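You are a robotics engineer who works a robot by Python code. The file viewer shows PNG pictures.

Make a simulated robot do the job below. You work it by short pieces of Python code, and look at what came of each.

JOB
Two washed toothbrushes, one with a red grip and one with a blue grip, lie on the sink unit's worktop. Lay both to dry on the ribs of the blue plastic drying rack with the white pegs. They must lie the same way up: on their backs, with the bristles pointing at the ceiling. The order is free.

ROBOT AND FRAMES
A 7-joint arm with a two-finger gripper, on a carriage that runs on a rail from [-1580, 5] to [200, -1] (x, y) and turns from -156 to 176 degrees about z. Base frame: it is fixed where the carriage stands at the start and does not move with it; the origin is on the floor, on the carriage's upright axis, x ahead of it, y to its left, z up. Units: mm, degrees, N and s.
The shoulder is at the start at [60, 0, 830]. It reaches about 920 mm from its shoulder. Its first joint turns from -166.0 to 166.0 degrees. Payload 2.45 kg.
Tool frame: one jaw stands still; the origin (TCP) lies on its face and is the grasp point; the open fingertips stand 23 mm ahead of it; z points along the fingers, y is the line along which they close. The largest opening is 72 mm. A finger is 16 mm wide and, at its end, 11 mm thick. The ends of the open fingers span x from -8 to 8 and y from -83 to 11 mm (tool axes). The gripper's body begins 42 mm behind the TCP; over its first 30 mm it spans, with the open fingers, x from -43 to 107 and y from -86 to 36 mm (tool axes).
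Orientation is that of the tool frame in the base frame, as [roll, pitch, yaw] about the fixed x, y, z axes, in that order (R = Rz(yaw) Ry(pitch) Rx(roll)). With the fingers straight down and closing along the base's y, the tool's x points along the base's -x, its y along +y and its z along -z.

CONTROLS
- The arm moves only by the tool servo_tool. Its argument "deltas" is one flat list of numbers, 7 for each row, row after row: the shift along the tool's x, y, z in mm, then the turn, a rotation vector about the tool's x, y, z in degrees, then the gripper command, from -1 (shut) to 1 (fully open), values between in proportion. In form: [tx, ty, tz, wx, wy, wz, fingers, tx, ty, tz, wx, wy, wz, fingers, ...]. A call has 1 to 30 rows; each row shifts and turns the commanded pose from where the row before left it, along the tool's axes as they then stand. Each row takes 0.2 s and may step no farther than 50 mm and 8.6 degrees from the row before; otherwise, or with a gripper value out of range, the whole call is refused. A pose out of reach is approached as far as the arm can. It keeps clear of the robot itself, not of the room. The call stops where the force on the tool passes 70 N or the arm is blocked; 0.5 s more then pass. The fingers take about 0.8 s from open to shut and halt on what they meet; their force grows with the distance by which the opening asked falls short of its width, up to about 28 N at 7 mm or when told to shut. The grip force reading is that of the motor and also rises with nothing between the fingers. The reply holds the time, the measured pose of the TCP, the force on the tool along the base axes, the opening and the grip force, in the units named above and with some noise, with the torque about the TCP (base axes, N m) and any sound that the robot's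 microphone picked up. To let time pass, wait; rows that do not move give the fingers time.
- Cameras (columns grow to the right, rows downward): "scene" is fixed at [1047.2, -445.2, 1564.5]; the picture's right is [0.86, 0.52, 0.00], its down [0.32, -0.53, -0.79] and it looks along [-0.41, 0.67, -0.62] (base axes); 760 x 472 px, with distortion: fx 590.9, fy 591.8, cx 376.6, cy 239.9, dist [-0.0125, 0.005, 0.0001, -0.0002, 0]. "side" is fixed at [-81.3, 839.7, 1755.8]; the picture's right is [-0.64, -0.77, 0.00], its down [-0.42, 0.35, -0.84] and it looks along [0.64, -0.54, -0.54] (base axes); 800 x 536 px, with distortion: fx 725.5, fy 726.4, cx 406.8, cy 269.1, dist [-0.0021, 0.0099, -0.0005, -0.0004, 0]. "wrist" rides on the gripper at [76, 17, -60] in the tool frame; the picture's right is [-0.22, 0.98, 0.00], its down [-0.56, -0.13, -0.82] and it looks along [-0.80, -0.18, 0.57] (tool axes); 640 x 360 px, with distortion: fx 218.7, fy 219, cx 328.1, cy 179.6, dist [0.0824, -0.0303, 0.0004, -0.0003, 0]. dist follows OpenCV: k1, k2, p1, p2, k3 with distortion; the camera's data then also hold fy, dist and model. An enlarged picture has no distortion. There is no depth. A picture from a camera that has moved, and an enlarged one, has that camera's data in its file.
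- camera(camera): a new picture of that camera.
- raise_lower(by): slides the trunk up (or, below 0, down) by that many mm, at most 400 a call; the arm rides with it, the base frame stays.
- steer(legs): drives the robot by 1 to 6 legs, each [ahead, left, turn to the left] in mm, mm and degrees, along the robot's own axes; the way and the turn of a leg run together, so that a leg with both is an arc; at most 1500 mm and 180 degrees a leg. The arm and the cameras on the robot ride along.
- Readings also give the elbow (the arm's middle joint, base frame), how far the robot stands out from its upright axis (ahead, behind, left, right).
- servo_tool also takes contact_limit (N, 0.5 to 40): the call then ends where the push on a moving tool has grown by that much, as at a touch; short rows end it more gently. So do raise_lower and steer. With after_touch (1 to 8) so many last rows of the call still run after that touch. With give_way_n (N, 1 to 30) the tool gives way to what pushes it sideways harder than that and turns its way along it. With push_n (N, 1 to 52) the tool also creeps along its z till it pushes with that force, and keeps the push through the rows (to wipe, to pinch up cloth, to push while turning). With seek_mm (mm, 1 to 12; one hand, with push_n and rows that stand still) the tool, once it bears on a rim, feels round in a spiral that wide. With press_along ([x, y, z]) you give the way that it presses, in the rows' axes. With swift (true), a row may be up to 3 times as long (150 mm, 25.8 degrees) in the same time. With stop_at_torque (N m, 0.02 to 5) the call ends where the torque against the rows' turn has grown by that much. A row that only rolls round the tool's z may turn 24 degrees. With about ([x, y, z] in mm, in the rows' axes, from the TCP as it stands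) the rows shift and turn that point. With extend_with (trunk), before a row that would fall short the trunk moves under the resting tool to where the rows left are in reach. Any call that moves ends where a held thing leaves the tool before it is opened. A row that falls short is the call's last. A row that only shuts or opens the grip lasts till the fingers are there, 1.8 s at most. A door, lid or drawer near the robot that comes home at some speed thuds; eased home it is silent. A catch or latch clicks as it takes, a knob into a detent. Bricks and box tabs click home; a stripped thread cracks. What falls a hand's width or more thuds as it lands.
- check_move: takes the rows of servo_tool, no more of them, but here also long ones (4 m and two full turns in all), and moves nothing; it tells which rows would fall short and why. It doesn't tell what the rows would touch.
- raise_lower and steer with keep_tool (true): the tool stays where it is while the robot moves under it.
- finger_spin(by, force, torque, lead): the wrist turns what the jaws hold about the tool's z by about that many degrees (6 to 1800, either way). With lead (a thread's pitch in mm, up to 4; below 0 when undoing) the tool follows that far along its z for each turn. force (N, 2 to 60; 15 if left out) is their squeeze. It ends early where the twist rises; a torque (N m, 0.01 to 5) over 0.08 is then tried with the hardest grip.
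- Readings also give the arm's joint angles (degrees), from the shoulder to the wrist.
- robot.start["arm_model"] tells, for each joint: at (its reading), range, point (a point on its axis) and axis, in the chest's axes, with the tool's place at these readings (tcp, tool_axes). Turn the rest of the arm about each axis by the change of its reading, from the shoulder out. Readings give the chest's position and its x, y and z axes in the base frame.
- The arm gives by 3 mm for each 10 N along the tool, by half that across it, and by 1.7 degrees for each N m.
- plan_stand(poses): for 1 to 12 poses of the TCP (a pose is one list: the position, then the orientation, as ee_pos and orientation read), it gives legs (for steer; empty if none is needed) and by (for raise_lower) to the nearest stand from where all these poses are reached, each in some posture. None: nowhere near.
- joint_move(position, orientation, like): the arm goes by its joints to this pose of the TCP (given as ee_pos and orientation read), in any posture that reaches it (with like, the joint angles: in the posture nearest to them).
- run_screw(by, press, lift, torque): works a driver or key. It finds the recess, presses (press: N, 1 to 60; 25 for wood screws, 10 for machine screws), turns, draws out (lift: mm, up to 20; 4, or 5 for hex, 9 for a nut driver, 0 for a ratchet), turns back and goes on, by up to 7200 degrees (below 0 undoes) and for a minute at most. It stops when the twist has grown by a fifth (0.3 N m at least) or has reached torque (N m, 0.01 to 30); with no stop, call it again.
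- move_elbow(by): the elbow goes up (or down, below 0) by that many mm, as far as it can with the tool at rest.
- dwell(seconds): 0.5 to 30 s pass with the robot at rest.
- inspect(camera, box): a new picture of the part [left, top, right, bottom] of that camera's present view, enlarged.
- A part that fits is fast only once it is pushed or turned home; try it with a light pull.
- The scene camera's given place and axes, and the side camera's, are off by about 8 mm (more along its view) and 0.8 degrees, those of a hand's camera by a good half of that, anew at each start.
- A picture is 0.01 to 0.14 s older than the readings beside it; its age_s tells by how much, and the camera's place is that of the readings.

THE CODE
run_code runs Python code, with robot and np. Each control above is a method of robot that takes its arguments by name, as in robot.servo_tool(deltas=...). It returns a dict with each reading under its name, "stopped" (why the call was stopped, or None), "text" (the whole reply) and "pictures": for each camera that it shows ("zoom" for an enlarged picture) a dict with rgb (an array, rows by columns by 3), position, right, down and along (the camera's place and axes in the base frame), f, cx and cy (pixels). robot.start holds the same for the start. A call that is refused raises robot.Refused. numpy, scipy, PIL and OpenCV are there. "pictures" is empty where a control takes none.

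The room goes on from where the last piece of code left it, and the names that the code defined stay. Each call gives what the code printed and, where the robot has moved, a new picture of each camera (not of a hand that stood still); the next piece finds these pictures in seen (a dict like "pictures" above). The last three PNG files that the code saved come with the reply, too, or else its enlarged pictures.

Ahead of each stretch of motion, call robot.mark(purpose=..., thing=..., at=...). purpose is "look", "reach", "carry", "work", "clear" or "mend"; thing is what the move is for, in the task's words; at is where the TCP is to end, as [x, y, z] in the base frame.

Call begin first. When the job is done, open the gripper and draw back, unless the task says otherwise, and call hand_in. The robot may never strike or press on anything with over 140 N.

Request:
begin()

```text
The code runs in /workdir/runs/start0.
time: 0.0
ee_pos: [429.1, -13.7, 1223.2]
orientation: [180.0, -0.1, 179.9]
contact_force: [-0.5, 0.5, -0.4]
ft_torque: [0.04, -0.03, 0.0]
grip_width: 72.2
finger_force: 0.0
joint angles: [3.9, 8.5, 2.4, 54.7, -70.0, 159.0, -71.3]
elbow: [157.8, -4.2, 1227.1]
trunk travel left (down, up): [-313.0, 277.0]
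robot x, y, heading: [-1.8, -0.2, -0.2]
stands out: [490.0, 1791.0, 238.0, 218.0]
chest position: [-0.4, 0.6, 830.1]
chest axes: [[1.0, 0.0, 0.0], [0.0, 1.0, 0.0], [0.0, 0.0, 1.0]]
at 0 s; pictures: scene, wrist, side
```

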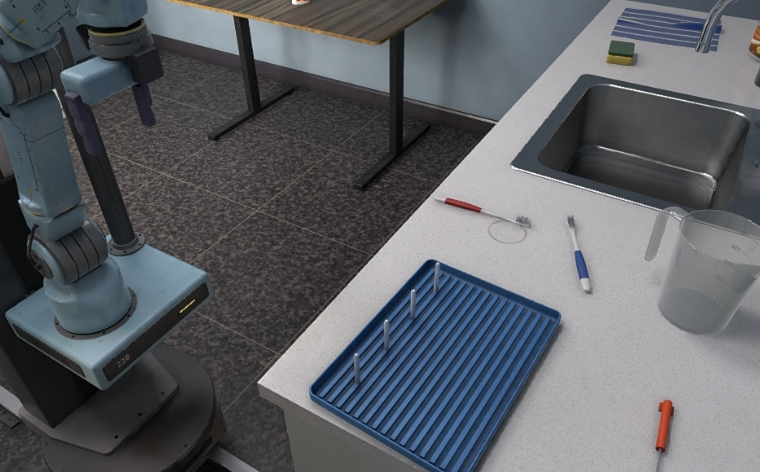

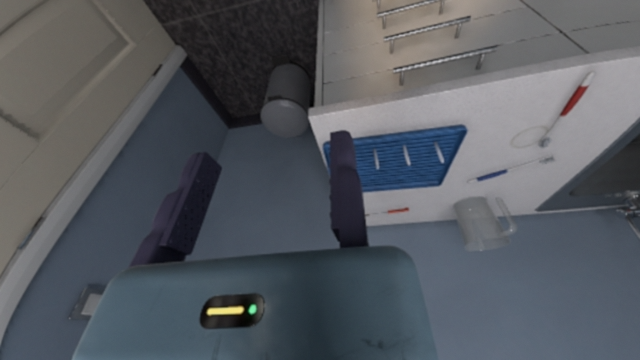

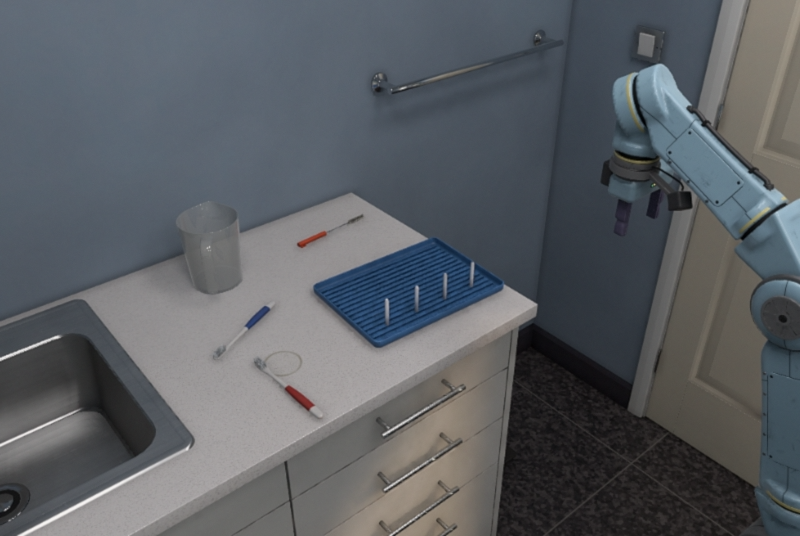

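```python
from PIL import Image
import cv2
print(robot.start.keys())
print(robot.start['arm_model'])
for k,p in robot.start['pictures'].items():
    print(k,{a:(b if a!='rgb' else b.shape) for a,b in p.items()})
z1=robot.inspect(camera='scene',box=[425,170,545,260])
print(z1['text'])
z2=robot.inspect(camera='scene',box=[520,205,640,300])
z3=robot.inspect(camera='side',box=[200,290,340,425])
```

```text
dict_keys(['stopped', 'text', 'time', 'ee_pos', 'orientation', 'contact_force', 'ft_torque', 'grip_width', 'finger_force', 'joint angles', 'elbow', 'trunk travel left (down, up)', 'robot x, y, heading', 'stands out', 'chest position', 'chest axes', 'pictures', 'arm_model'])
{'at': [3.89, 8.55, 2.42, 54.72, -70.02, 158.95, -71.29], 'range': [[-164.0, 164.0], [-84.0, 118.0], [-147.0, 147.0], [2.0, 147.0], [-164.0, 164.0], [-164.0, 164.0], [-172.0, 172.0]], 'point': [[60.0, 0.0, -168.4], [60.0, 0.0, 0.0], [78.1, -1.2, 120.4], [158.0, -5.0, 395.7], [233.4, -7.5, 476.5], [430.1, -13.3, 575.7], [430.2, -13.3, 505.7]], 'axis': [[0.0, 0.0, -1.0], [0.0679, 0.9977, 0.0], [0.1483, -0.0101, 0.9889], [0.0262, 0.9996, 0.0063], [0.8927, -0.0262, 0.4499], [0.8204, 0.2776, -0.4999], [0.0003, 0.0001, -1.0]], 'slides': [False, False, False, False, False, False, False], 'tcp': [430.2, -13.3, 394.1], 'tool_axes': [[-1.0, 0.0003, -0.0003], [0.0003, 1.0, 0.0001], [0.0003, 0.0001, -1.0]]}
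scene {'position': array([1047.2, -445.2, 1564.5]), 'right': array([0.8562, 0.5166, 0.    ]), 'down': array([ 0.32  , -0.5304, -0.785 ]), 'along': array([-0.4055,  0.6721, -0.6195]), 'f': 590.9, 'cx': 376.6, 'cy': 239.9, 'fy': 591.8, 'dist': array([-0.0125,  0.005 ,  0.0001, -0.0002,  0.    ]), 'model': 'radial', 'age_s': 0.127, 'rgb': (472, 760, 3)}
wrist {'position': array([ 354. ,    4. , 1283.2]), 'right': array([2.177e-01, 9.760e-01, 5.000e-04]), 'down': array([ 0.5602, -0.1254,  0.8188]), 'along': array([ 0.7993, -0.1779, -0.5741]), 'f': 218.7, 'cx': 328.1, 'cy': 179.6, 'fy': 219.0, 'dist': array([ 0.0824, -0.0303,  0.0004, -0.0003,  0.    ]), 'model': 'radial', 'age_s': 0.119, 'rgb': (360, 640, 3)}
side {'position': array([ -81.3,  839.7, 1755.8]), 'right': array([-0.6434, -0.7655,  0.    ]), 'down': array([-0.4162,  0.3498, -0.8393]), 'along': array([ 0.6425, -0.54  , -0.5437]), 'f': 725.5, 'cx': 406.8, 'cy': 269.1, 'fy': 726.4, 'dist': array([-0.0021,  0.0099, -0.0005, -0.0004,  0.    ]), 'model': 'radial', 'age_s': 0.115, 'rgb': (536, 800, 3)}
5.25 times; it has an f, cx and cy of its own
at 0 s; pictures: 002_zoom.png, 003_zoom.png, 004_zoom.png
```

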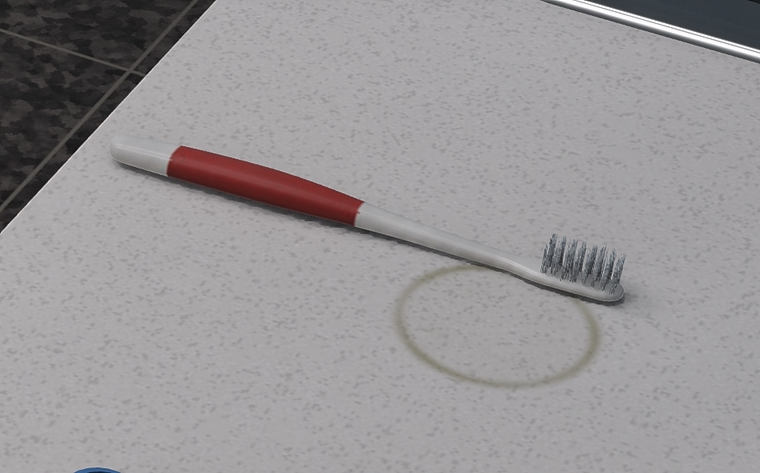

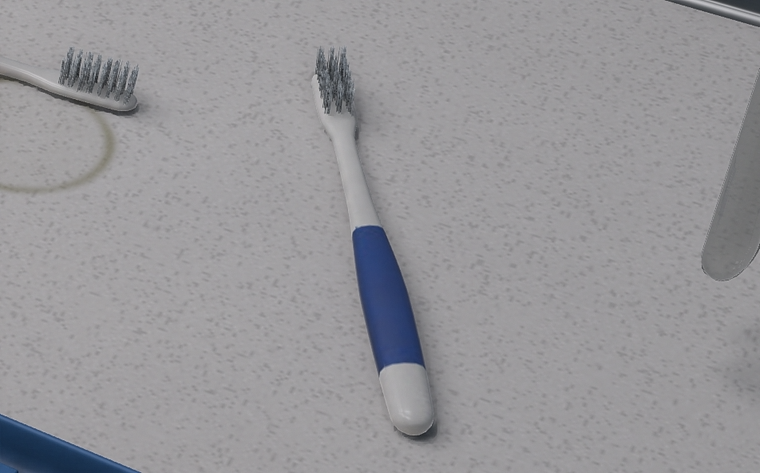

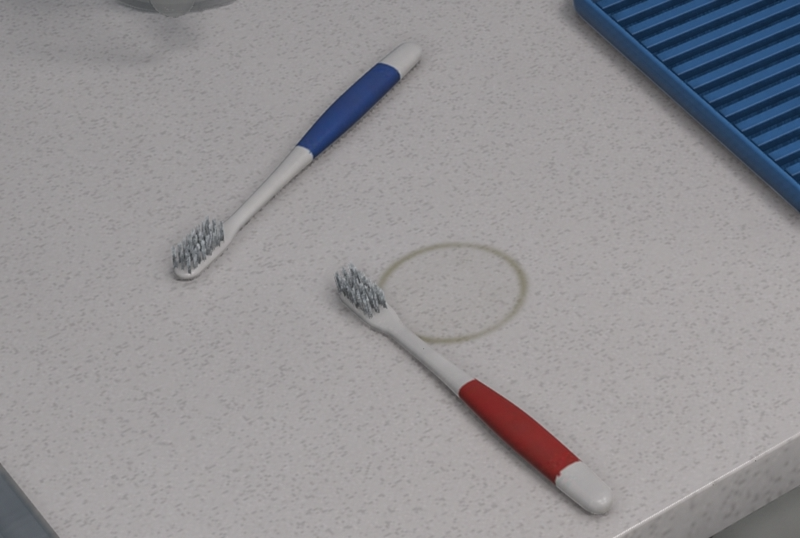

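```python
z4=robot.inspect(camera='scene',box=[545,205,600,245])
z5=robot.inspect(camera='side',box=[205,335,275,385])
z6=robot.inspect(camera='scene',box=[295,245,580,472])
for z in (z1,z2,z3,z4,z5,z6):
    p=z['pictures']['zoom'];print({a:(b if a!='rgb' else b.shape) for a,b in p.items()})
```

```text
{'position': array([1047.2, -445.2, 1564.5]), 'right': array([0.8562, 0.5166, 0.    ]), 'down': array([ 0.32  , -0.5304, -0.785 ]), 'along': array([-0.4055,  0.6721, -0.6195]), 'f': 3104.2, 'cx': -190.4, 'cy': 367.1, 'age_s': 0.127, 'rgb': (473, 760, 3)}
{'position': array([1047.2, -445.2, 1564.5]), 'right': array([0.8562, 0.5166, 0.    ]), 'down': array([ 0.32  , -0.5304, -0.785 ]), 'along': array([-0.4055,  0.6721, -0.6195]), 'f': 2936.5, 'cx': -633.0, 'cy': 173.4, 'age_s': 0.127, 'rgb': (473, 760, 3)}
{'position': array([ -81.3,  839.7, 1755.8]), 'right': array([-0.6434, -0.7655,  0.    ]), 'down': array([-0.4162,  0.3498, -0.8393]), 'along': array([ 0.6425, -0.54  , -0.5437]), 'f': 2890.4, 'cx': 944.9, 'cy': -83.1, 'age_s': 0.115, 'rgb': (538, 800, 3)}
{'position': array([1047.2, -445.2, 1564.5]), 'right': array([0.8562, 0.5166, 0.    ]), 'down': array([ 0.32  , -0.5304, -0.785 ]), 'along': array([-0.4055,  0.6721, -0.6195]), 'f': 6987.5, 'cx': -1940.7, 'cy': 412.7, 'age_s': 0.127, 'rgb': (473, 760, 3)}
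{'position': array([ -81.3,  839.7, 1755.8]), 'right': array([-0.6434, -0.7655,  0.    ]), 'down': array([-0.4162,  0.3498, -0.8393]), 'along': array([ 0.6425, -0.54  , -0.5437]), 'f': 7797.4, 'cx': 2192.3, 'cy': -707.2, 'age_s': 0.115, 'rgb': (538, 800, 3)}
{'position': array([1047.2, -445.2, 1564.5]), 'right': array([0.8562, 0.5166, 0.    ]), 'down': array([ 0.32  , -0.5304, -0.785 ]), 'along': array([-0.4055,  0.6721, -0.6195]), 'f': 1228.1, 'cx': 252.7, 'cy': -10.6, 'age_s': 0.127, 'rgb': (473, 760, 3)}
at 0 s; pictures: 005_zoom.png, 006_zoom.png, 007_zoom.png
```

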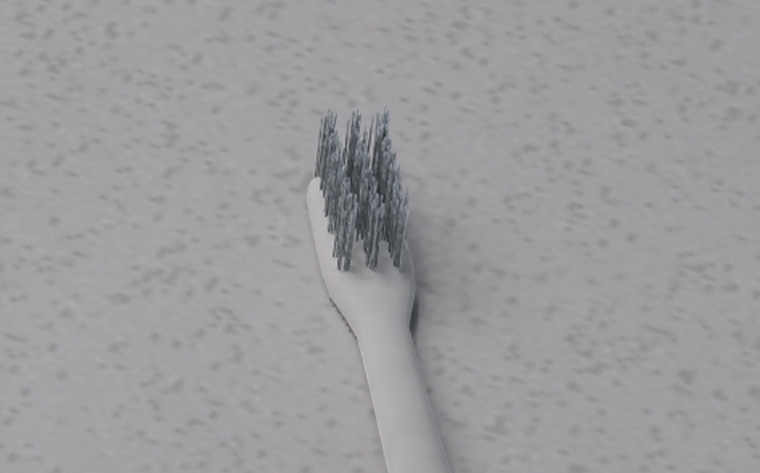

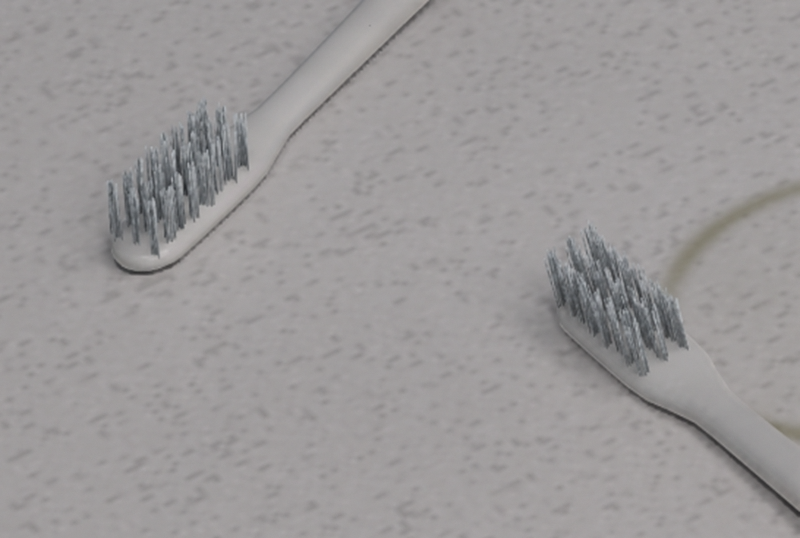

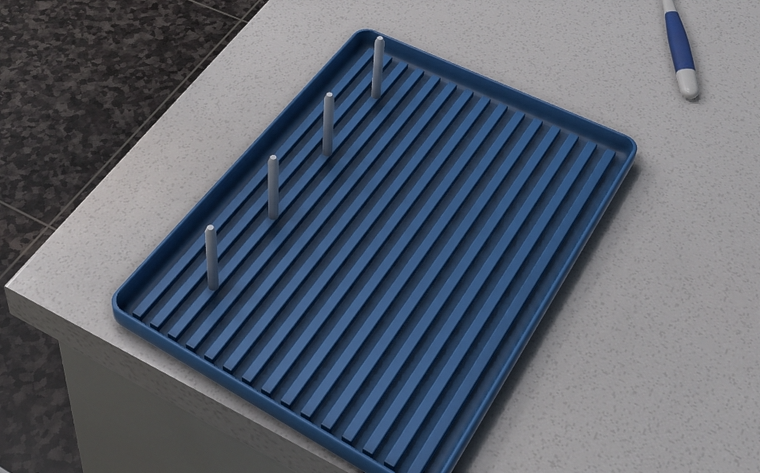

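```python
z7=robot.inspect(camera='side',box=[305,225,545,355])
z8=robot.inspect(camera='wrist',box=[440,60,620,200])
z9=robot.inspect(camera='wrist',box=[300,95,480,205])
```

```text
at 0 s; pictures: 008_zoom.png, 009_zoom.png, 010_zoom.png
```

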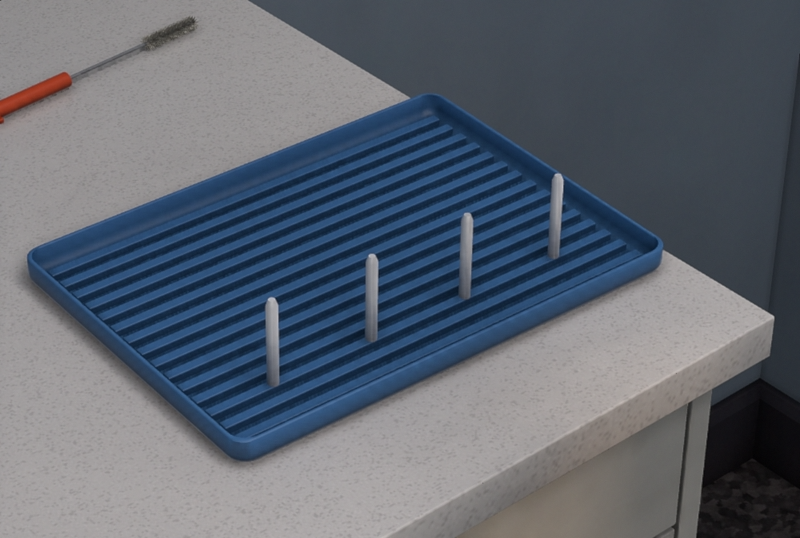

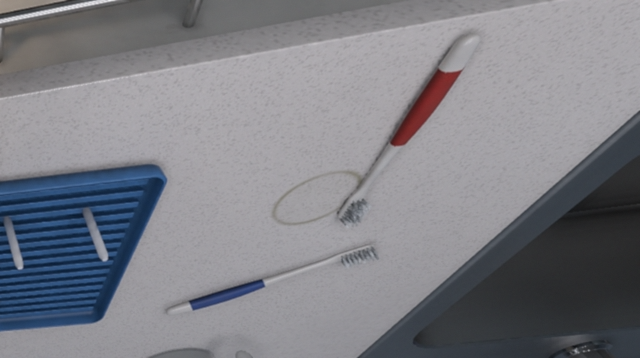

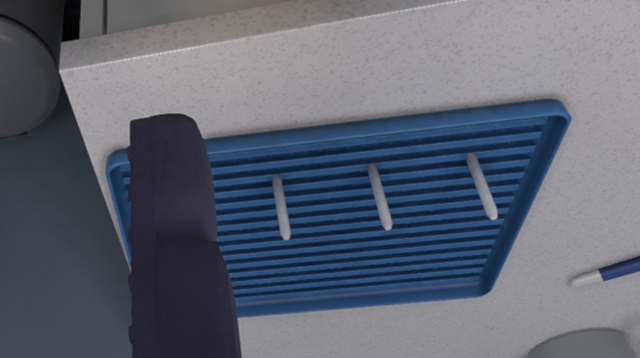

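```python
from scipy.spatial.transform import Rotation as Rot
from scipy.optimize import least_squares
def P(z): return z['pictures']['zoom']
def ray(p,uv):
    x=(uv[0]-p['cx'])/p['f']; y=(uv[1]-p['cy'])/p.get('fy',p['f'])
    if 'dist' in p:
        K=np.array([[p['f'],0,p['cx']],[0,p.get('fy',p['f']),p['cy']],[0,0,1.]])
        x,y=cv2.undistortPoints(np.array([[uv]],float),K,np.array(p['dist'],float)).ravel()
    d=x*np.array(p['right'])+y*np.array(p['down'])+np.array(p['along'])
    return np.array(p['position'],float),d/np.linalg.norm(d)
def tri(obs):
    A=np.zeros((3,3));b=np.zeros(3);rs=[ray(p,uv) for p,uv in obs]
    for o,d in rs:
        M=np.eye(3)-np.outer(d,d);A+=M;b+=M@o
    X=np.linalg.solve(A,b)
    return X,[round(float(np.linalg.norm(np.cross(X-o,d))),1) for o,d in rs]
def onz(p,uv,z):
    o,d=ray(p,uv);return o+d*(z-o[2])/d[2]
pts={
'peg1top':[(P(z6),(379.5,38)),(P(z7),(272,299)),(P(z9),(494,216))],
'peg2top':[(P(z6),(329.5,94)),(P(z7),(372,256)),(P(z9),(388,227))],
'peg3top':[(P(z6),(273.5,157)),(P(z7),(467.5,214)),(P(z9),(286.5,237))],
'peg4top':[(P(z6),(210.5,227)),(P(z7),(558,175))],
'peg1bot':[(P(z6),(376,96)),(P(z7),(274,384)),(P(z9),(472,156))],
'peg2bot':[(P(z6),(327.5,153)),(P(z7),(371.5,339)),(P(z9),(373,167))],
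'peg3bot':[(P(z6),(273.5,216)),(P(z7),(464.5,295)),(P(z9),(277.5,177))],
'peg4bot':[(P(z6),(212.5,287)),(P(z7),(554,256))],
'corner':[(P(z6),(5,287)),(P(z7),(774,316)),(P(z9),(59,69))],
'red_butt':[(P(z1),(112,150)),(P(z3),(607,507)),(P(z8),(475,34))],
'red_g0':[(P(z1),(174,157)),(P(z3),(568,466)),(P(z8),(451,71))],
'red_g1':[(P(z1),(360,210)),(P(z3),(467,383)),(P(z8),(398,146))],
'red_tip':[(P(z1),(624,293)),(P(z8),(340,219))],
'blue_butt':[(P(z2),(415,430)),(P(z3),(418,47)),(P(z8),(167,311))],
'blue_g0':[(P(z2),(402,364)),(P(z3),(389,66)),(P(z8),(191,306))],
'blue_g1':[(P(z2),(368,226)),(P(z3),(306,148)),(P(z8),(264,284))],
'blue_tip':[(P(z3),(180,274)),(P(z8),(374,246))],
'rack_NW':[(P(z6),(364,31)),(P(z7),(241,444)),(P(z9),(569,113))],
'rack_NE':[(P(z6),(635,144)),(P(z7),(29,257)),(P(z9),(489,294))],
'rack_SW':[(P(z6),(113,300)),(P(z7),(661,245))],
}
for k,v in pts.items():
    X,e=tri(v);print(k,X.round(1),e, tri(v[:2])[0].round(1),tri(v[:2])[1])
```

```text
peg1top [774.5 170.2 983.4] [10.2, 3.1, 10.8] [775.5 173.1 989.6] [4.5, 4.5]
peg2top [770.5 101.3 983.4] [9.5, 3.6, 10.1] [772.2 103.7 989.1] [4.5, 4.5]
peg3top [766.5  32.3 983.3] [8.5, 4.8, 9.3] [769.1  33.4 988.9] [4.4, 4.4]
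peg4top [765.6 -36.3 988.6] [4.3, 4.3] [765.6 -36.3 988.6] [4.3, 4.3]
peg1bot [774.5 170.9 926.5] [10.3, 2.6, 9.5] [775.4 173.9 931.8] [5.3, 5.3]
peg2bot [770.6 101.9 926.5] [9.4, 3.3, 8.9] [772.3 104.1 931.5] [5.0, 5.0]
peg3bot [766.5  32.8 926.7] [8.5, 4.5, 8.7] [769.2  33.9 931.8] [4.6, 4.6]
peg4bot [765.3 -36.2 930.7] [4.6, 4.6] [765.3 -36.2 930.7] [4.6, 4.6]
corner [641.8 -99.3 918.1] [7.4, 5.6, 6.3] [645.5 -99.6 921.7] [5.3, 5.3]
red_butt [658.3 398.5 922.5] [12.2, 2.0, 10.7] [656.4 403.7 929. ] [5.8, 5.8]
red_g0 [683.4 398.8 926.8] [12.8, 1.2, 12.1] [680.8 404.9 934. ] [5.2, 5.2]
red_g1 [753.  403.3 926. ] [13.2, 0.9, 12.6] [750.6 409.1 933.4] [5.5, 5.5]
red_tip [847.2 409.5 920.9] [14.4, 14.4] [847.2 409.5 920.9] [14.4, 14.4]
blue_butt [977.5 291.8 922. ] [13.1, 3.3, 14.0] [977.5 294.7 930.8] [5.5, 5.5]
blue_g0 [966.5 313.4 926.6] [13.8, 3.1, 15.2] [966.2 317.2 935.9] [5.3, 5.3]
blue_g1 [937.6 376.1 926.3] [14.5, 1.8, 14.7] [936.5 380.3 935.2] [6.1, 6.1]
blue_tip [905.7 457.6 909.5] [5.4, 5.4] [905.7 457.6 909.5] [5.4, 5.4]
rack_NW [737.1 223.4 934.4] [11.1, 2.1, 10.0] [737.3 227.3 939.9] [5.6, 5.6]
rack_NE [957.7 212.3 934.3] [10.8, 3.4, 11.0] [958.4 214.3 941.2] [5.1, 5.1]
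rack_SW [721.8 -82.7 940.5] [4.6, 4.6] [721.8 -82.7 940.5] [4.6, 4.6]
at 0 s; pictures: none, as the robot has not moved
```

```python
g1=robot.inspect(camera='scene',box=[45,55,185,165])
g2=robot.inspect(camera='side',box=[590,160,710,250])
g3=robot.inspect(camera='wrist',box=[120,110,400,270])
def proj(p,X):
    X=np.atleast_2d(X)-np.array(p['position'])
    c=np.stack([X@np.array(p['right']),X@np.array(p['down']),X@np.array(p['along'])],1)
    K=np.array([[p['f'],0,p['cx']],[0,p.get('fy',p['f']),p['cy']],[0,0,1.]])
    return cv2.projectPoints(c,np.zeros(3),np.zeros(3),K,np.array(p.get('dist',np.zeros(5)),float))[0].reshape(-1,2)
def Rof(o): return Rot.from_euler('xyz',o,degrees=True).as_matrix()
s=robot.start
R0=Rof(s['orientation']);p0=np.array(s['ee_pos'])
tips=np.array([[x,y,23] for y in (-83,-72,0,11) for x in(-8,8)])
for g in (g1,g2,g3):
    print(np.c_[tips,proj(P(g),p0+tips@R0.T).round(1)])
```

```text
[[ -8.  -83.   23.  278.5 456.4]
 [  8.  -83.   23.  241.2 441.2]
 [ -8.  -72.   23.  311.3 439.3]
 [  8.  -72.   23.  274.  424.4]
 [ -8.    0.   23.  510.2 335.4]
 [  8.    0.   23.  473.6 322.3]
 [ -8.   11.   23.  538.4 320.6]
 [  8.   11.   23.  501.9 307.8]]
[[ -8.  -83.   23.  403.3 358.8]
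 [  8.  -83.   23.  456.  381.6]
 [ -8.  -72.   23.  378.7 371.9]
 [  8.  -72.   23.  431.5 395. ]
 [ -8.    0.   23.  211.  461.5]
 [  8.    0.   23.  264.  486.3]
 [ -8.   11.   23.  184.3 475.8]
 [  8.   11.   23.  237.4 500.8]]
[[ -8.  -83.   23.  161.2 122.7]
 [  8.  -83.   23.  114.1  81.6]
 [ -8.  -72.   23.  198.  117. ]
 [  8.  -72.   23.  154.   74.6]
 [ -8.    0.   23.  468.3  74.6]
 [  8.    0.   23.  452.2  21.8]
 [ -8.   11.   23.  514.9  67.3]
 [  8.   11.   23.  504.2  12.6]]
at 0 s; pictures: 011_zoom.png, 012_zoom.png, 013_zoom.png
```

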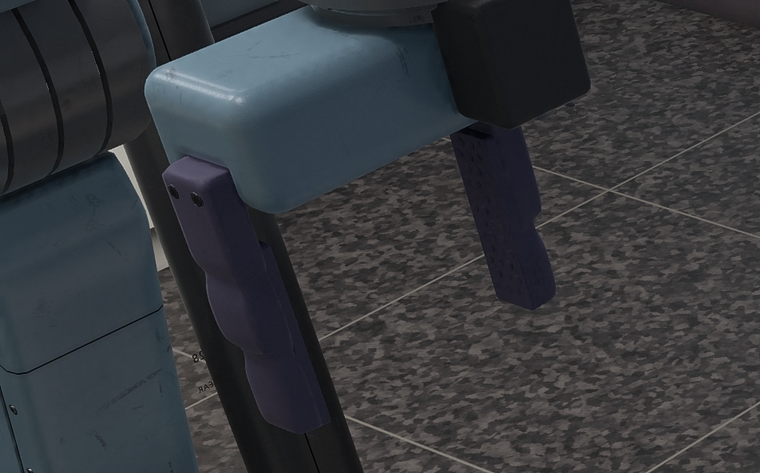

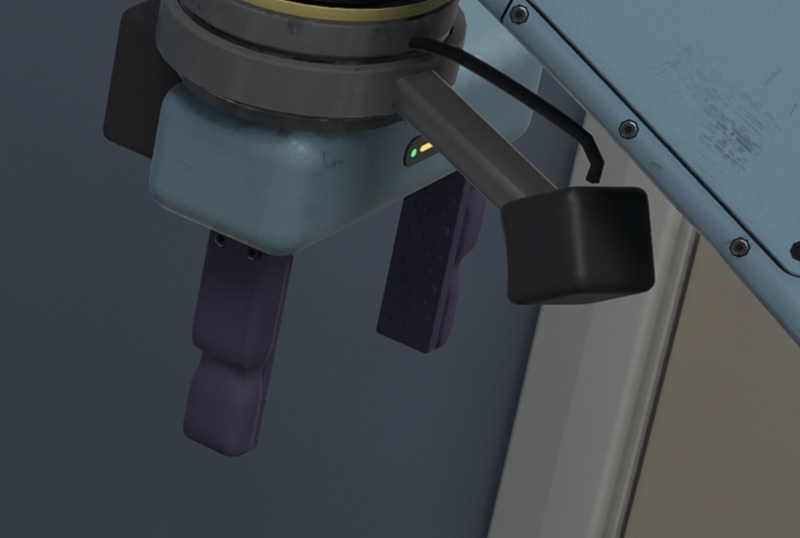

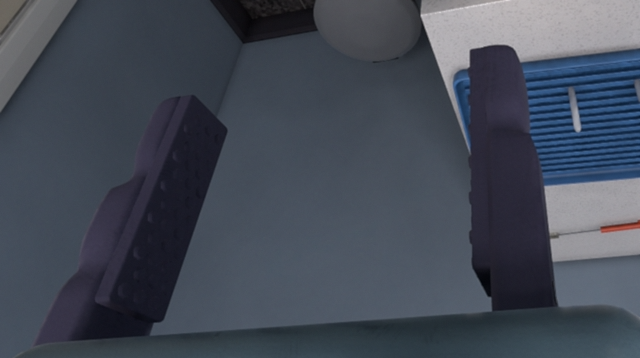

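```python
def camname(p):
    pos=np.array(p['position'])
    if np.allclose(pos,[1047.2,-445.2,1564.5],atol=1): return 'scene'
    if np.allclose(pos,[-81.3,839.7,1755.8],atol=1): return 'side'
    return 'wrist'
CAL={'scene':np.zeros(6),'side':np.zeros(6),'wrist':np.zeros(6)}
def cor(p,cal=None):
    c=(cal or CAL)[camname(p)]
    A=np.stack([p['right'],p['down'],p['along']],1)
    U,_,Vt=np.linalg.svd(A);A=U@Vt
    A2=A@Rot.from_rotvec(np.radians(c[3:])).as_matrix()
    q=dict(p);q['position']=np.array(p['position'])+A@c[:3];q['right'],q['down'],q['along']=A2.T
    return q
known=[(P(g1),[-8,0,23],(533,309)),(P(g1),[8,0,23],(497,296)),(P(g1),[-8,-72,23],(330,422)),
(P(g2),[-8,-72,23],(377,331)),(P(g2),[8,-72,23],(427,353)),(P(g2),[8,0,23],(257,447)),
(P(g3),[8,-72,23],(192,95)),(P(g3),[-8,-72,23],(227,130)),(P(g3),[8,0,23],(470,49))]
known=[(p,p0+R0@np.array(t,float),uv) for p,t,uv in known]
def BA(pts,known,groups,verbose=True):
    names=list(pts)
    X0=np.concatenate([np.zeros(18)]+[tri(pts[n])[0] for n in names])
    def res(x):
        cal={'scene':x[:6],'side':x[6:12],'wrist':x[12:18]}
        r=[x[:6]/[6,6,10,.6,.6,.6],x[6:12]/[6,6,10,.6,.6,.6],x[12:18]/[3.5,3.5,6,.35,.35,.35]]
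        XX=dict(zip(names,x[18:].reshape(-1,3)))
        for n in names:
            for p,uv in pts[n]:
                o,d=ray(cor(p,cal),uv)
                sg=0.6 if n.startswith(('peg','corner','sp')) else 2.0
                r.append(np.cross(XX[n]-o,d)/sg)
        for p,X,uv in known:
            o,d=ray(cor(p,cal),uv);r.append(np.cross(X-o,d)/1.3)
        for g in groups:
            zz=np.array([XX[n][2] for n in g]);r.append((zz-zz.mean())/0.7)
        return np.concatenate(r)
    s=least_squares(res,X0)
    x=s.x;cal={'scene':x[:6],'side':x[6:12],'wrist':x[12:18]}
    C=np.linalg.inv(s.jac.T@s.jac);sd=np.sqrt(np.diag(C))
    if verbose:
        print('cost',s.cost)
        for k in cal: print(k,cal[k].round(2))
        for i,n in enumerate(names): print(n,x[18+3*i:21+3*i].round(1),sd[18+3*i:21+3*i].round(1),tri([(cor(p,cal),uv) for p,uv in pts[n]])[1])
        for p,X,uv in known: print(camname(p),proj(cor(p,cal),X).round(1),uv)
    return cal,dict(zip(names,x[18:].reshape(-1,3)))
groups=[['peg1top','peg2top','peg3top','peg4top'],['peg1bot','peg2bot','peg3bot','peg4bot'],['rack_NW','rack_NE','rack_SW'],['red_g0','blue_g0'],['red_g1','blue_g1']]
cal,XX=BA(pts,known,groups)
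CAL.update(cal)
```

```text
cost 16.705036834552917
scene [-3.88  1.04  6.49 -0.7  -0.49  0.75]
side [ 0.77 -0.91  4.11 -0.56  0.09  0.07]
wrist [ -3.61  -3.35 -11.03  -0.25   0.25  -0.03]
peg1top [769.  169.4 974.5] [2.8 2.3 2. ] [0.2, 0.4, 0.5]
peg2top [765.4  99.9 974.5] [2.7 2.1 2. ] [0.4, 0.1, 0.5]
peg3top [761.7  30.3 974.5] [2.6 1.9 2. ] [0.2, 0.2, 0.3]
peg4top [757.8 -39.2 974.5] [2.6 1.8 2. ] [0.0, 0.0]
peg1bot [769.1 169.9 916.8] [2.9 2.4 2.4] [0.2, 0.7, 0.7]
peg2bot [765.5 100.3 916.7] [2.8 2.1 2.3] [0.2, 0.5, 0.7]
peg3bot [761.7  30.5 916.9] [2.7 2.  2.3] [0.4, 0.1, 0.4]
peg4bot [757.3 -39.7 916.3] [2.6 1.9 2.3] [0.2, 0.2]
corner [ 636.7 -103.3  908.1] [2.  1.6 2.2] [0.2, 0.3, 0.4]
red_butt [651.4 398.9 912.9] [3.1 3.6 2.9] [0.5, 0.1, 0.5]
red_g0 [676.7 399.1 917.2] [3.1 3.6 2.9] [1.1, 1.1, 1.0]
red_g1 [746.4 403.4 916.6] [3.4 3.7 2.9] [1.1, 1.0, 1.1]
red_tip [839.9 407.1 912.6] [4.  4.5 3.6] [1.1, 1.1]
blue_butt [971.6 291.1 912.5] [4.4 3.6 3.2] [0.3, 0.7, 0.8]
blue_g0 [960.6 312.8 917.1] [4.4 3.7 2.9] [0.9, 1.2, 1.8]
blue_g1 [931.4 375.8 916.6] [4.3 3.9 3. ] [0.8, 0.3, 1.0]
blue_tip [893.8 461.5 911. ] [4.9 4.3 3.7] [0.7, 0.7]
rack_NW [731.2 222.8 925.2] [3.  2.8 2.6] [0.3, 0.5, 0.3]
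rack_NE [952.  211.3 925.3] [4.2 3.3 2.6] [1.2, 0.9, 1.8]
rack_SW [713.5 -86.1 925.5] [2.9 2.5 2.6] [0.2, 0.2]
scene [[531.  310.3]] (533, 309)
scene [[494.  297.7]] (497, 296)
scene [[333.5 417.6]] (330, 422)
side [[374.3 330. ]] (377, 331)
side [[427.3 353.1]] (427, 353)
side [[259.2 445.1]] (257, 447)
wrist [[191.8  92.1]] (192, 95)
wrist [[228.9 129.5]] (227, 130)
wrist [[466.8  46.8]] (470, 49)
at 0 s; pictures: none, as the robot has not moved
```

```python
j1=robot.inspect(camera='scene',box=[560,190,760,340])
j2=robot.inspect(camera='side',box=[150,190,310,340])
j3=robot.inspect(camera='wrist',box=[440,160,560,260])
def Rdown(yaw): return Rof([180,0,yaw])
def eul(R): return Rot.from_matrix(R).as_euler('xyz',degrees=True)
def lean(R,dirdeg,ang):
    # fingers swing toward horizontal direction dirdeg
    d=np.array([np.cos(np.radians(dirdeg)),np.sin(np.radians(dirdeg)),0]);ax=np.cross([0,0,-1],d)
    return Rot.from_rotvec(ax*np.radians(ang)).as_matrix()@R
for a in (0,5,8,10,12,15,20):
    R=lean(Rdown(114.5),24.5,a)
    c=np.array([944.6,350.2,913.5]); p=c+R@np.array([0,9,-19])
    r=robot.plan_stand(poses=[list(p)+list(eul(R))])
    print(a,p.round(1),r['text'])
```

```text
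0 [952.8 353.9 932.5] legs: None
by: None
5 [951.3 353.2 933.2] legs: None
by: None
8 [950.3 352.8 933.6] legs: None
by: None
10 [949.7 352.5 933.8] legs: None
by: None
12 [949.  352.2 934. ] legs: None
by: None
15 [948.  351.8 934.2] legs: None
by: None
20 [946.4 351.  934.4] legs: None
by: None
at 0 s; pictures: scene, wrist, side, 014_zoom.png, 015_zoom.png, 016_zoom.png
```

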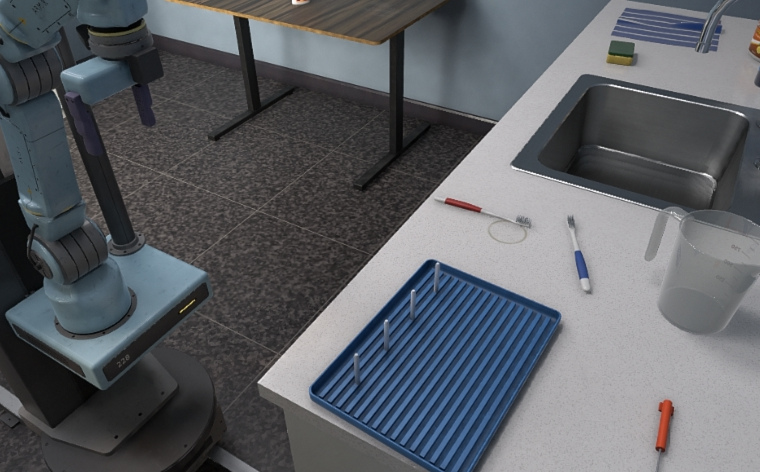

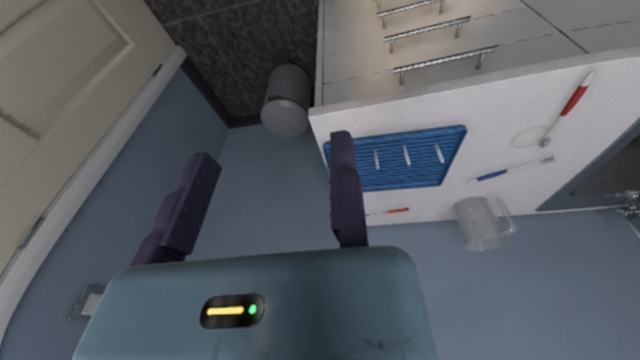

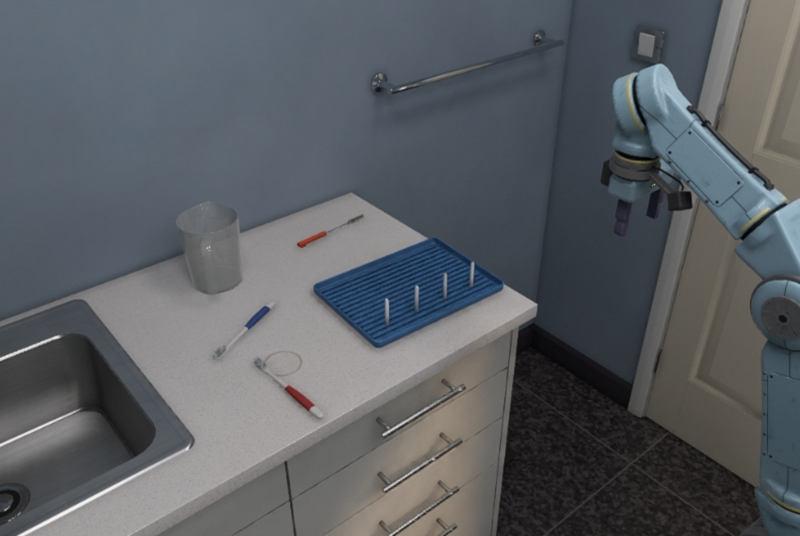

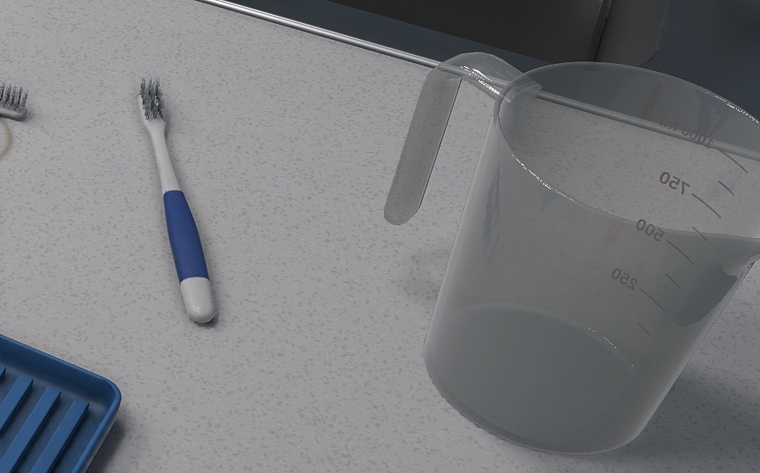

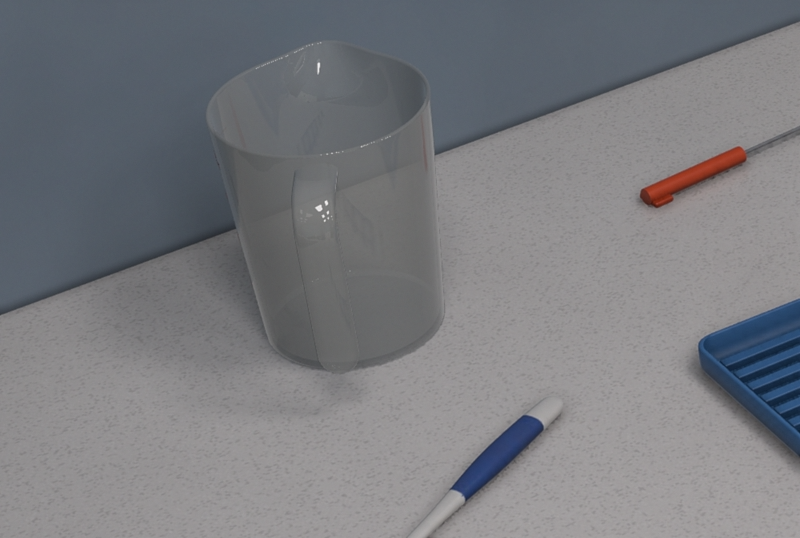

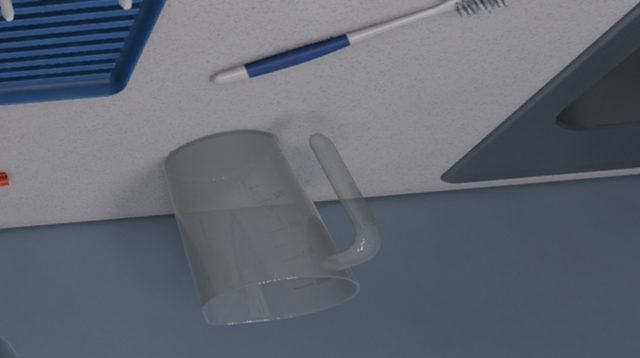

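```python
def C(z): return cor(P(z))
print('handle bottom',tri([(C(j1),(398,218)),(C(j2),(340,368)),(C(j3),(317,137))]))
print('handle top',tri([(C(j1),(452,68)),(C(j2),(318,215)),(C(j3),(372,250))]))
print('jug base',onz(C(j1),(535,378),908),onz(C(j2),(355,320),908))
def ps(p,R):
    r=robot.plan_stand(poses=[list(map(float,p))+list(map(float,eul(R)))]);return r['text'].replace('\n',' ')
print('red',ps([716,410,932],Rdown(182.5)))
for x in (800,830,860,890,920,950,980):
    print('rack',x,ps([x,130,942],Rdown(177)))
for a in (25,30,35,45):
    R=lean(Rdown(114.5),24.5,a)
    c=np.array([944.6,350.2,913.5]); p=c+R@np.array([0,9,-19])
    print(a,p.round(1),ps(p,R))
for a in (10,15,20,25,30):
    R=lean(Rdown(294.5),24.5,a)
    c=np.array([944.6,350.2,913.5]); p=c+R@np.array([0,9,-19])
    print('flip',a,p.round(1),ps(p,R))
```

```text
handle bottom (array([1039.75425786,  382.4668475 ,  940.2019377 ]), [0.9, 0.9, 0.8])
handle top (array([1039.10169876,  380.12088494, 1038.79321356]), [3.3, 1.7, 4.4])
jug base [1119.74216867  335.65057217  908.        ] [1122.09794898  336.03723889  908.        ]
red legs: [[197.1, -0.6, 0.0]] by: 200.0
rack 800 legs: [[197.1, -0.6, 0.0]] by: 100.0
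rack 830 legs: [[197.1, -0.6, 0.0]] by: 200.0
rack 860 legs: [[197.1, -0.6, 0.0]] by: 200.0
rack 890 legs: [[197.1, -0.6, 0.0]] by: 200.0
rack 920 legs: [[197.1, -0.6, 0.0]] by: 200.0
rack 950 legs: None by: None
rack 980 legs: None by: None
25 [944.7 350.3 934.5] legs: [[197.1, -0.6, 0.0], [0.0, 0.0, 15.0]] by: 200.0
30 [943.  349.5 934.5] legs: [[197.1, -0.6, 0.0]] by: 200.0
35 [941.4 348.7 934.2] legs: [[197.1, -0.6, 0.0]] by: 200.0
45 [938.2 347.3 933.3] legs: [[197.1, -0.6, 0.0]] by: 200.0
flip 10 [933.5 345.2 930.6] legs: None by: None
flip 15 [932.2 344.6 929.5] legs: None by: None
flip 20 [931.  344.  928.3] legs: [[197.1, -0.6, 0.0], [0.0, 0.0, 15.0]] by: 200.0
flip 25 [929.9 343.5 926.9] legs: [[197.1, -0.6, 0.0]] by: 200.0
flip 30 [928.9 343.  925.5] legs: [[197.1, -0.6, 0.0]] by: 200.0
at 0 s; pictures: scene, wrist, side
```

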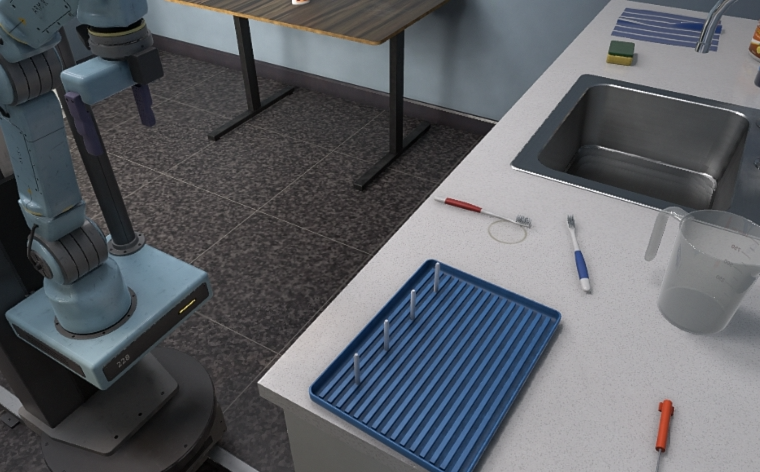

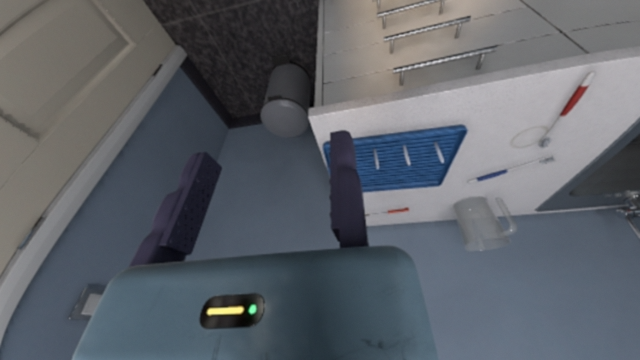

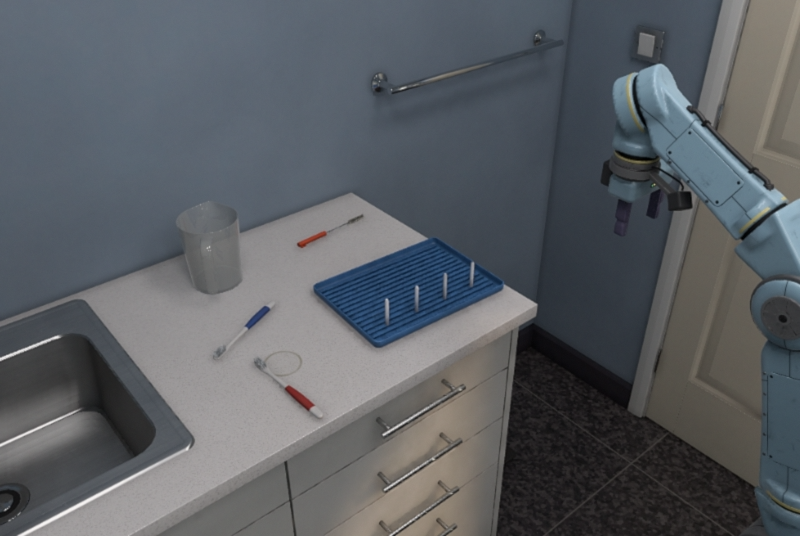

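```python
def rect(p,org,ang,xr,yr,z,sc,grid=10):
    u=np.array([np.cos(np.radians(ang)),np.sin(np.radians(ang))]);v=np.array([-u[1],u[0]])
    xs=np.arange(xr[0],xr[1],1/sc);ys=np.arange(yr[1],yr[0],-1/sc)
    gx,gy=np.meshgrid(xs,ys)
    W=np.array(org[:2])+gx[...,None]*u+gy[...,None]*v
    W=np.concatenate([W,np.full(gx.shape+(1,),z)],2).reshape(-1,3)
    if 'dist' in p: uv=proj(p,W)
    else:
        D=W-p['position'];zz=D@p['along'];uv=np.c_[D@p['right']/zz*p['f']+p['cx'],D@p['down']/zz*p['f']+p['cy']]
    uv=uv.reshape(gx.shape+(2,)).astype(np.float32)
    im=cv2.remap(np.ascontiguousarray(p['rgb']).astype(np.uint8),uv[...,0],uv[...,1],cv2.INTER_CUBIC)
    for x in range(int(np.ceil(xr[0]/grid))*grid,int(xr[1]),grid):
        c=int((x-xr[0])*sc);cv2.line(im,(c,0),(c,6),(255,255,0),1)
        if x%(2*grid)==0: cv2.putText(im,str(x),(c-8,18),0,0.35,(255,255,0),1)
    for y in range(int(np.ceil(yr[0]/grid))*grid,int(yr[1]),grid):
        c=int((yr[1]-y)*sc);cv2.line(im,(0,c),(6,c),(255,255,0),1);cv2.line(im,(im.shape[1]-7,c),(im.shape[1],c),(255,255,0),1)
        if y%(2*grid)==0: cv2.putText(im,str(y),(8,c+4),0,0.35,(255,255,0),1)
    return im
def save(im,n): Image.fromarray(im).save(n)
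save(np.vstack([rect(C(z),XX['red_butt'],2.6,(-15,205),(-22,22),913,4.5) for z in (z1,z3,z8)]),'r_red.png')
save(np.vstack([rect(C(z),XX['blue_butt'],114.5,(-15,205),(-22,22),913,4.5) for z in (z2,z3,z8)]),'r_blue.png')
pc=(XX['peg2bot']+XX['peg3bot'])/2
save(np.hstack([rect(C(z),pc,-3.07,(-60,200),(-175,175),918,2.4) for z in (z6,z7)]),'r_rack.png')
print(pc)
```

```text
[763.57472183  65.40289176 916.83268846]
at 0 s; pictures: r_red.png, r_blue.png, r_rack.png
```

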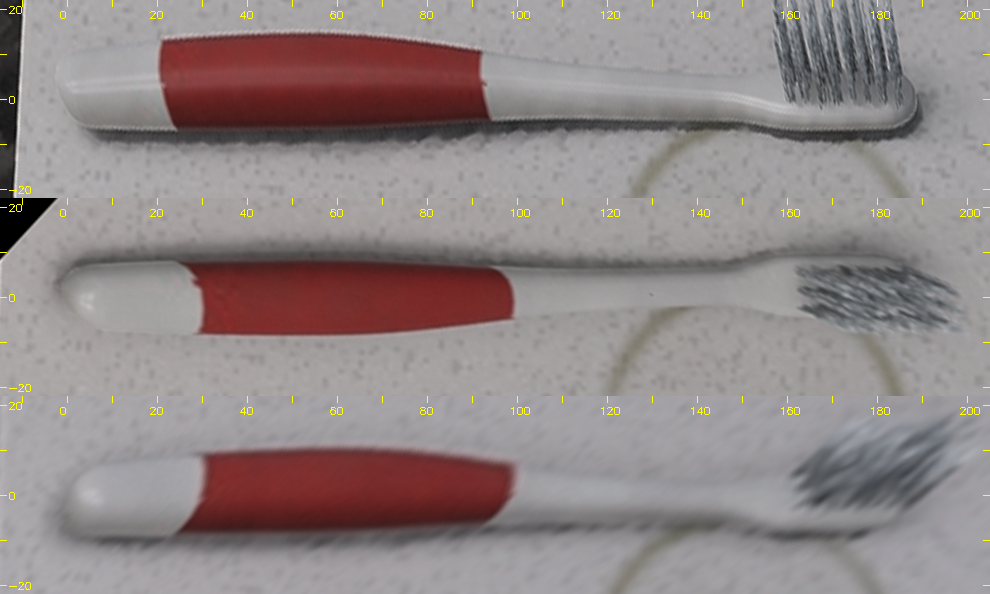

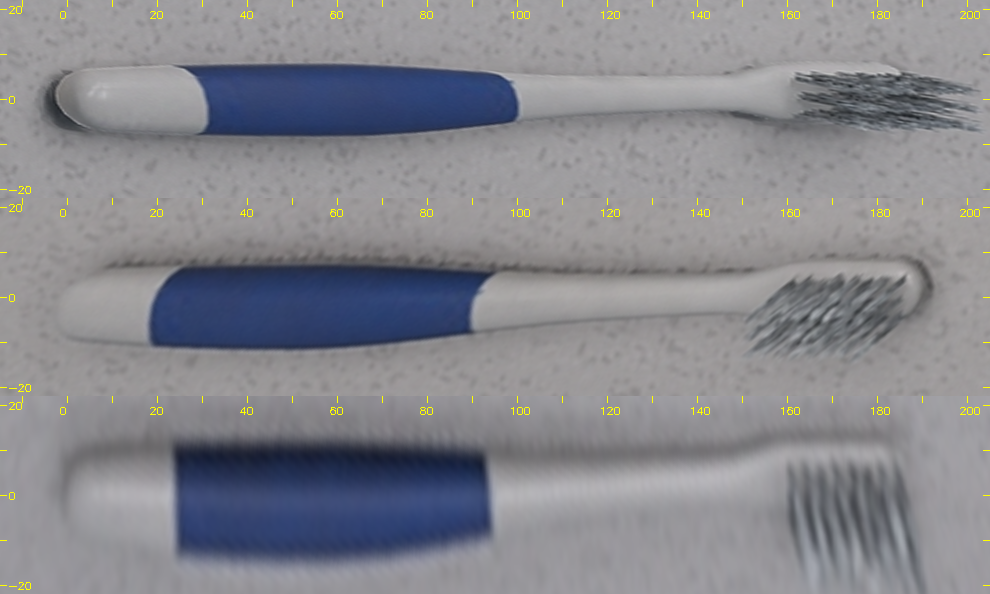

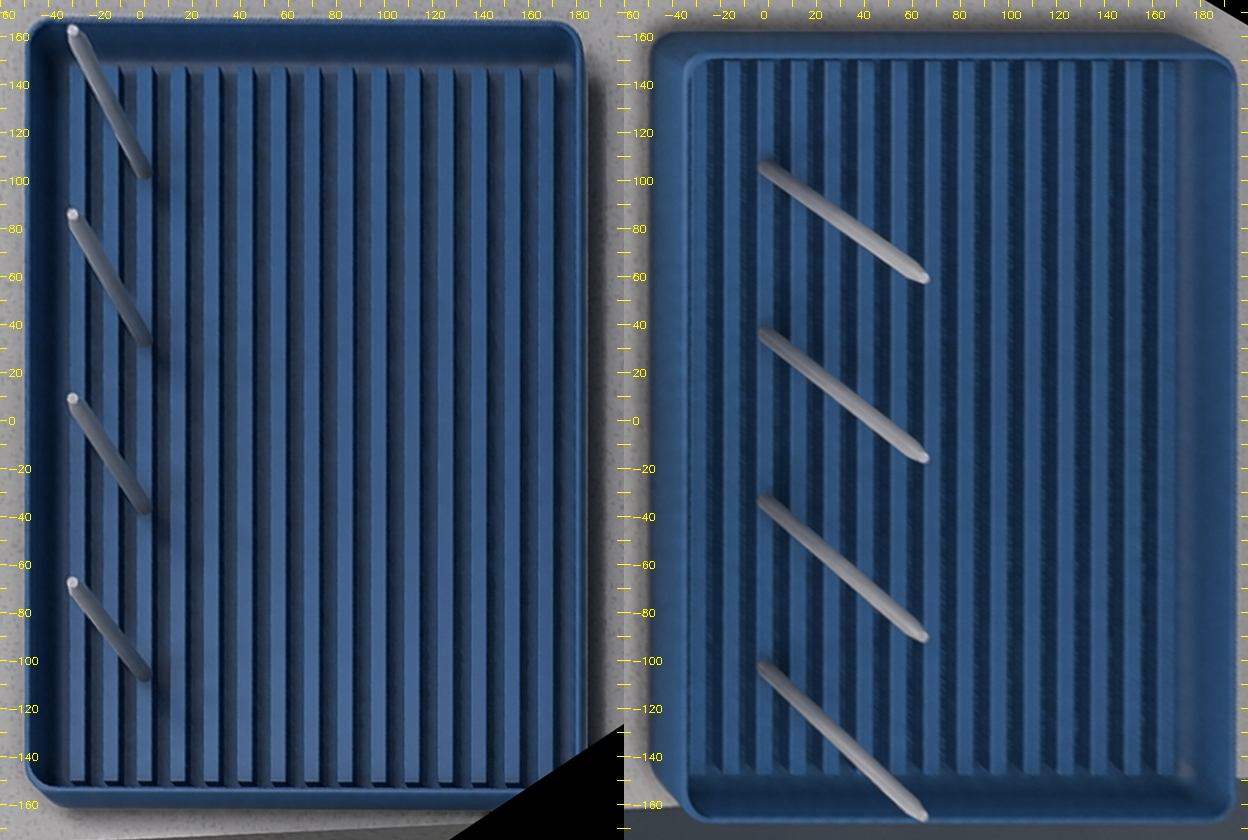

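```python
robot.mark(purpose='reach',thing='red toothbrush',at=[713,410,932])
r=robot.steer(legs=[[202,0,0],[0,0,23]])
print(r['text'])
if not r['stopped']:
    r=robot.raise_lower(by=255,keep_tool=True)
    print(r['text'])
```

```text
time: 2.9
ee_pos: [593.0, 156.7, 1225.2]
orientation: [180.0, 0.0, -156.7]
contact_force: [-0.3, -1.1, -1.1]
ft_torque: [-0.02, -0.03, 0.0]
grip_width: 72.2
finger_force: 0.2
joint angles: [3.9, 8.5, 2.4, 54.7, -70.0, 159.0, -71.3]
elbow: [339.5, 53.0, 1225.8]
trunk travel left (down, up): [-313.0, 277.0]
robot x, y, heading: [194.5, -1.1, 23.3]
stands out: [490.0, 1867.0, 904.0, 218.0]
chest position: [193.5, 0.1, 830.5]
chest axes: [[0.9181, 0.3964, 0.0], [-0.3964, 0.9181, 0.0], [0.0, 0.0, 1.0]]
time: 7.2
ee_pos: [592.4, 158.0, 1223.9]
orientation: [180.0, 0.0, -156.7]
contact_force: [0.4, -0.5, -0.7]
ft_torque: [-0.02, -0.01, -0.02]
grip_width: 72.2
finger_force: 0.1
joint angles: [3.1, 2.3, 1.0, 109.1, -23.2, 81.2, -25.2]
elbow: [298.6, 45.2, 1485.7]
trunk travel left (down, up): [-568.0, 22.0]
robot x, y, heading: [194.5, -1.1, 23.3]
stands out: [490.0, 1867.0, 904.0, 218.0]
chest position: [192.7, 0.1, 1084.5]
chest axes: [[0.9179, 0.3968, 0.0], [-0.3968, 0.9179, 0.0], [0.0, 0.0, 1.0]]
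at 7 s; pictures: scene, wrist, side
```

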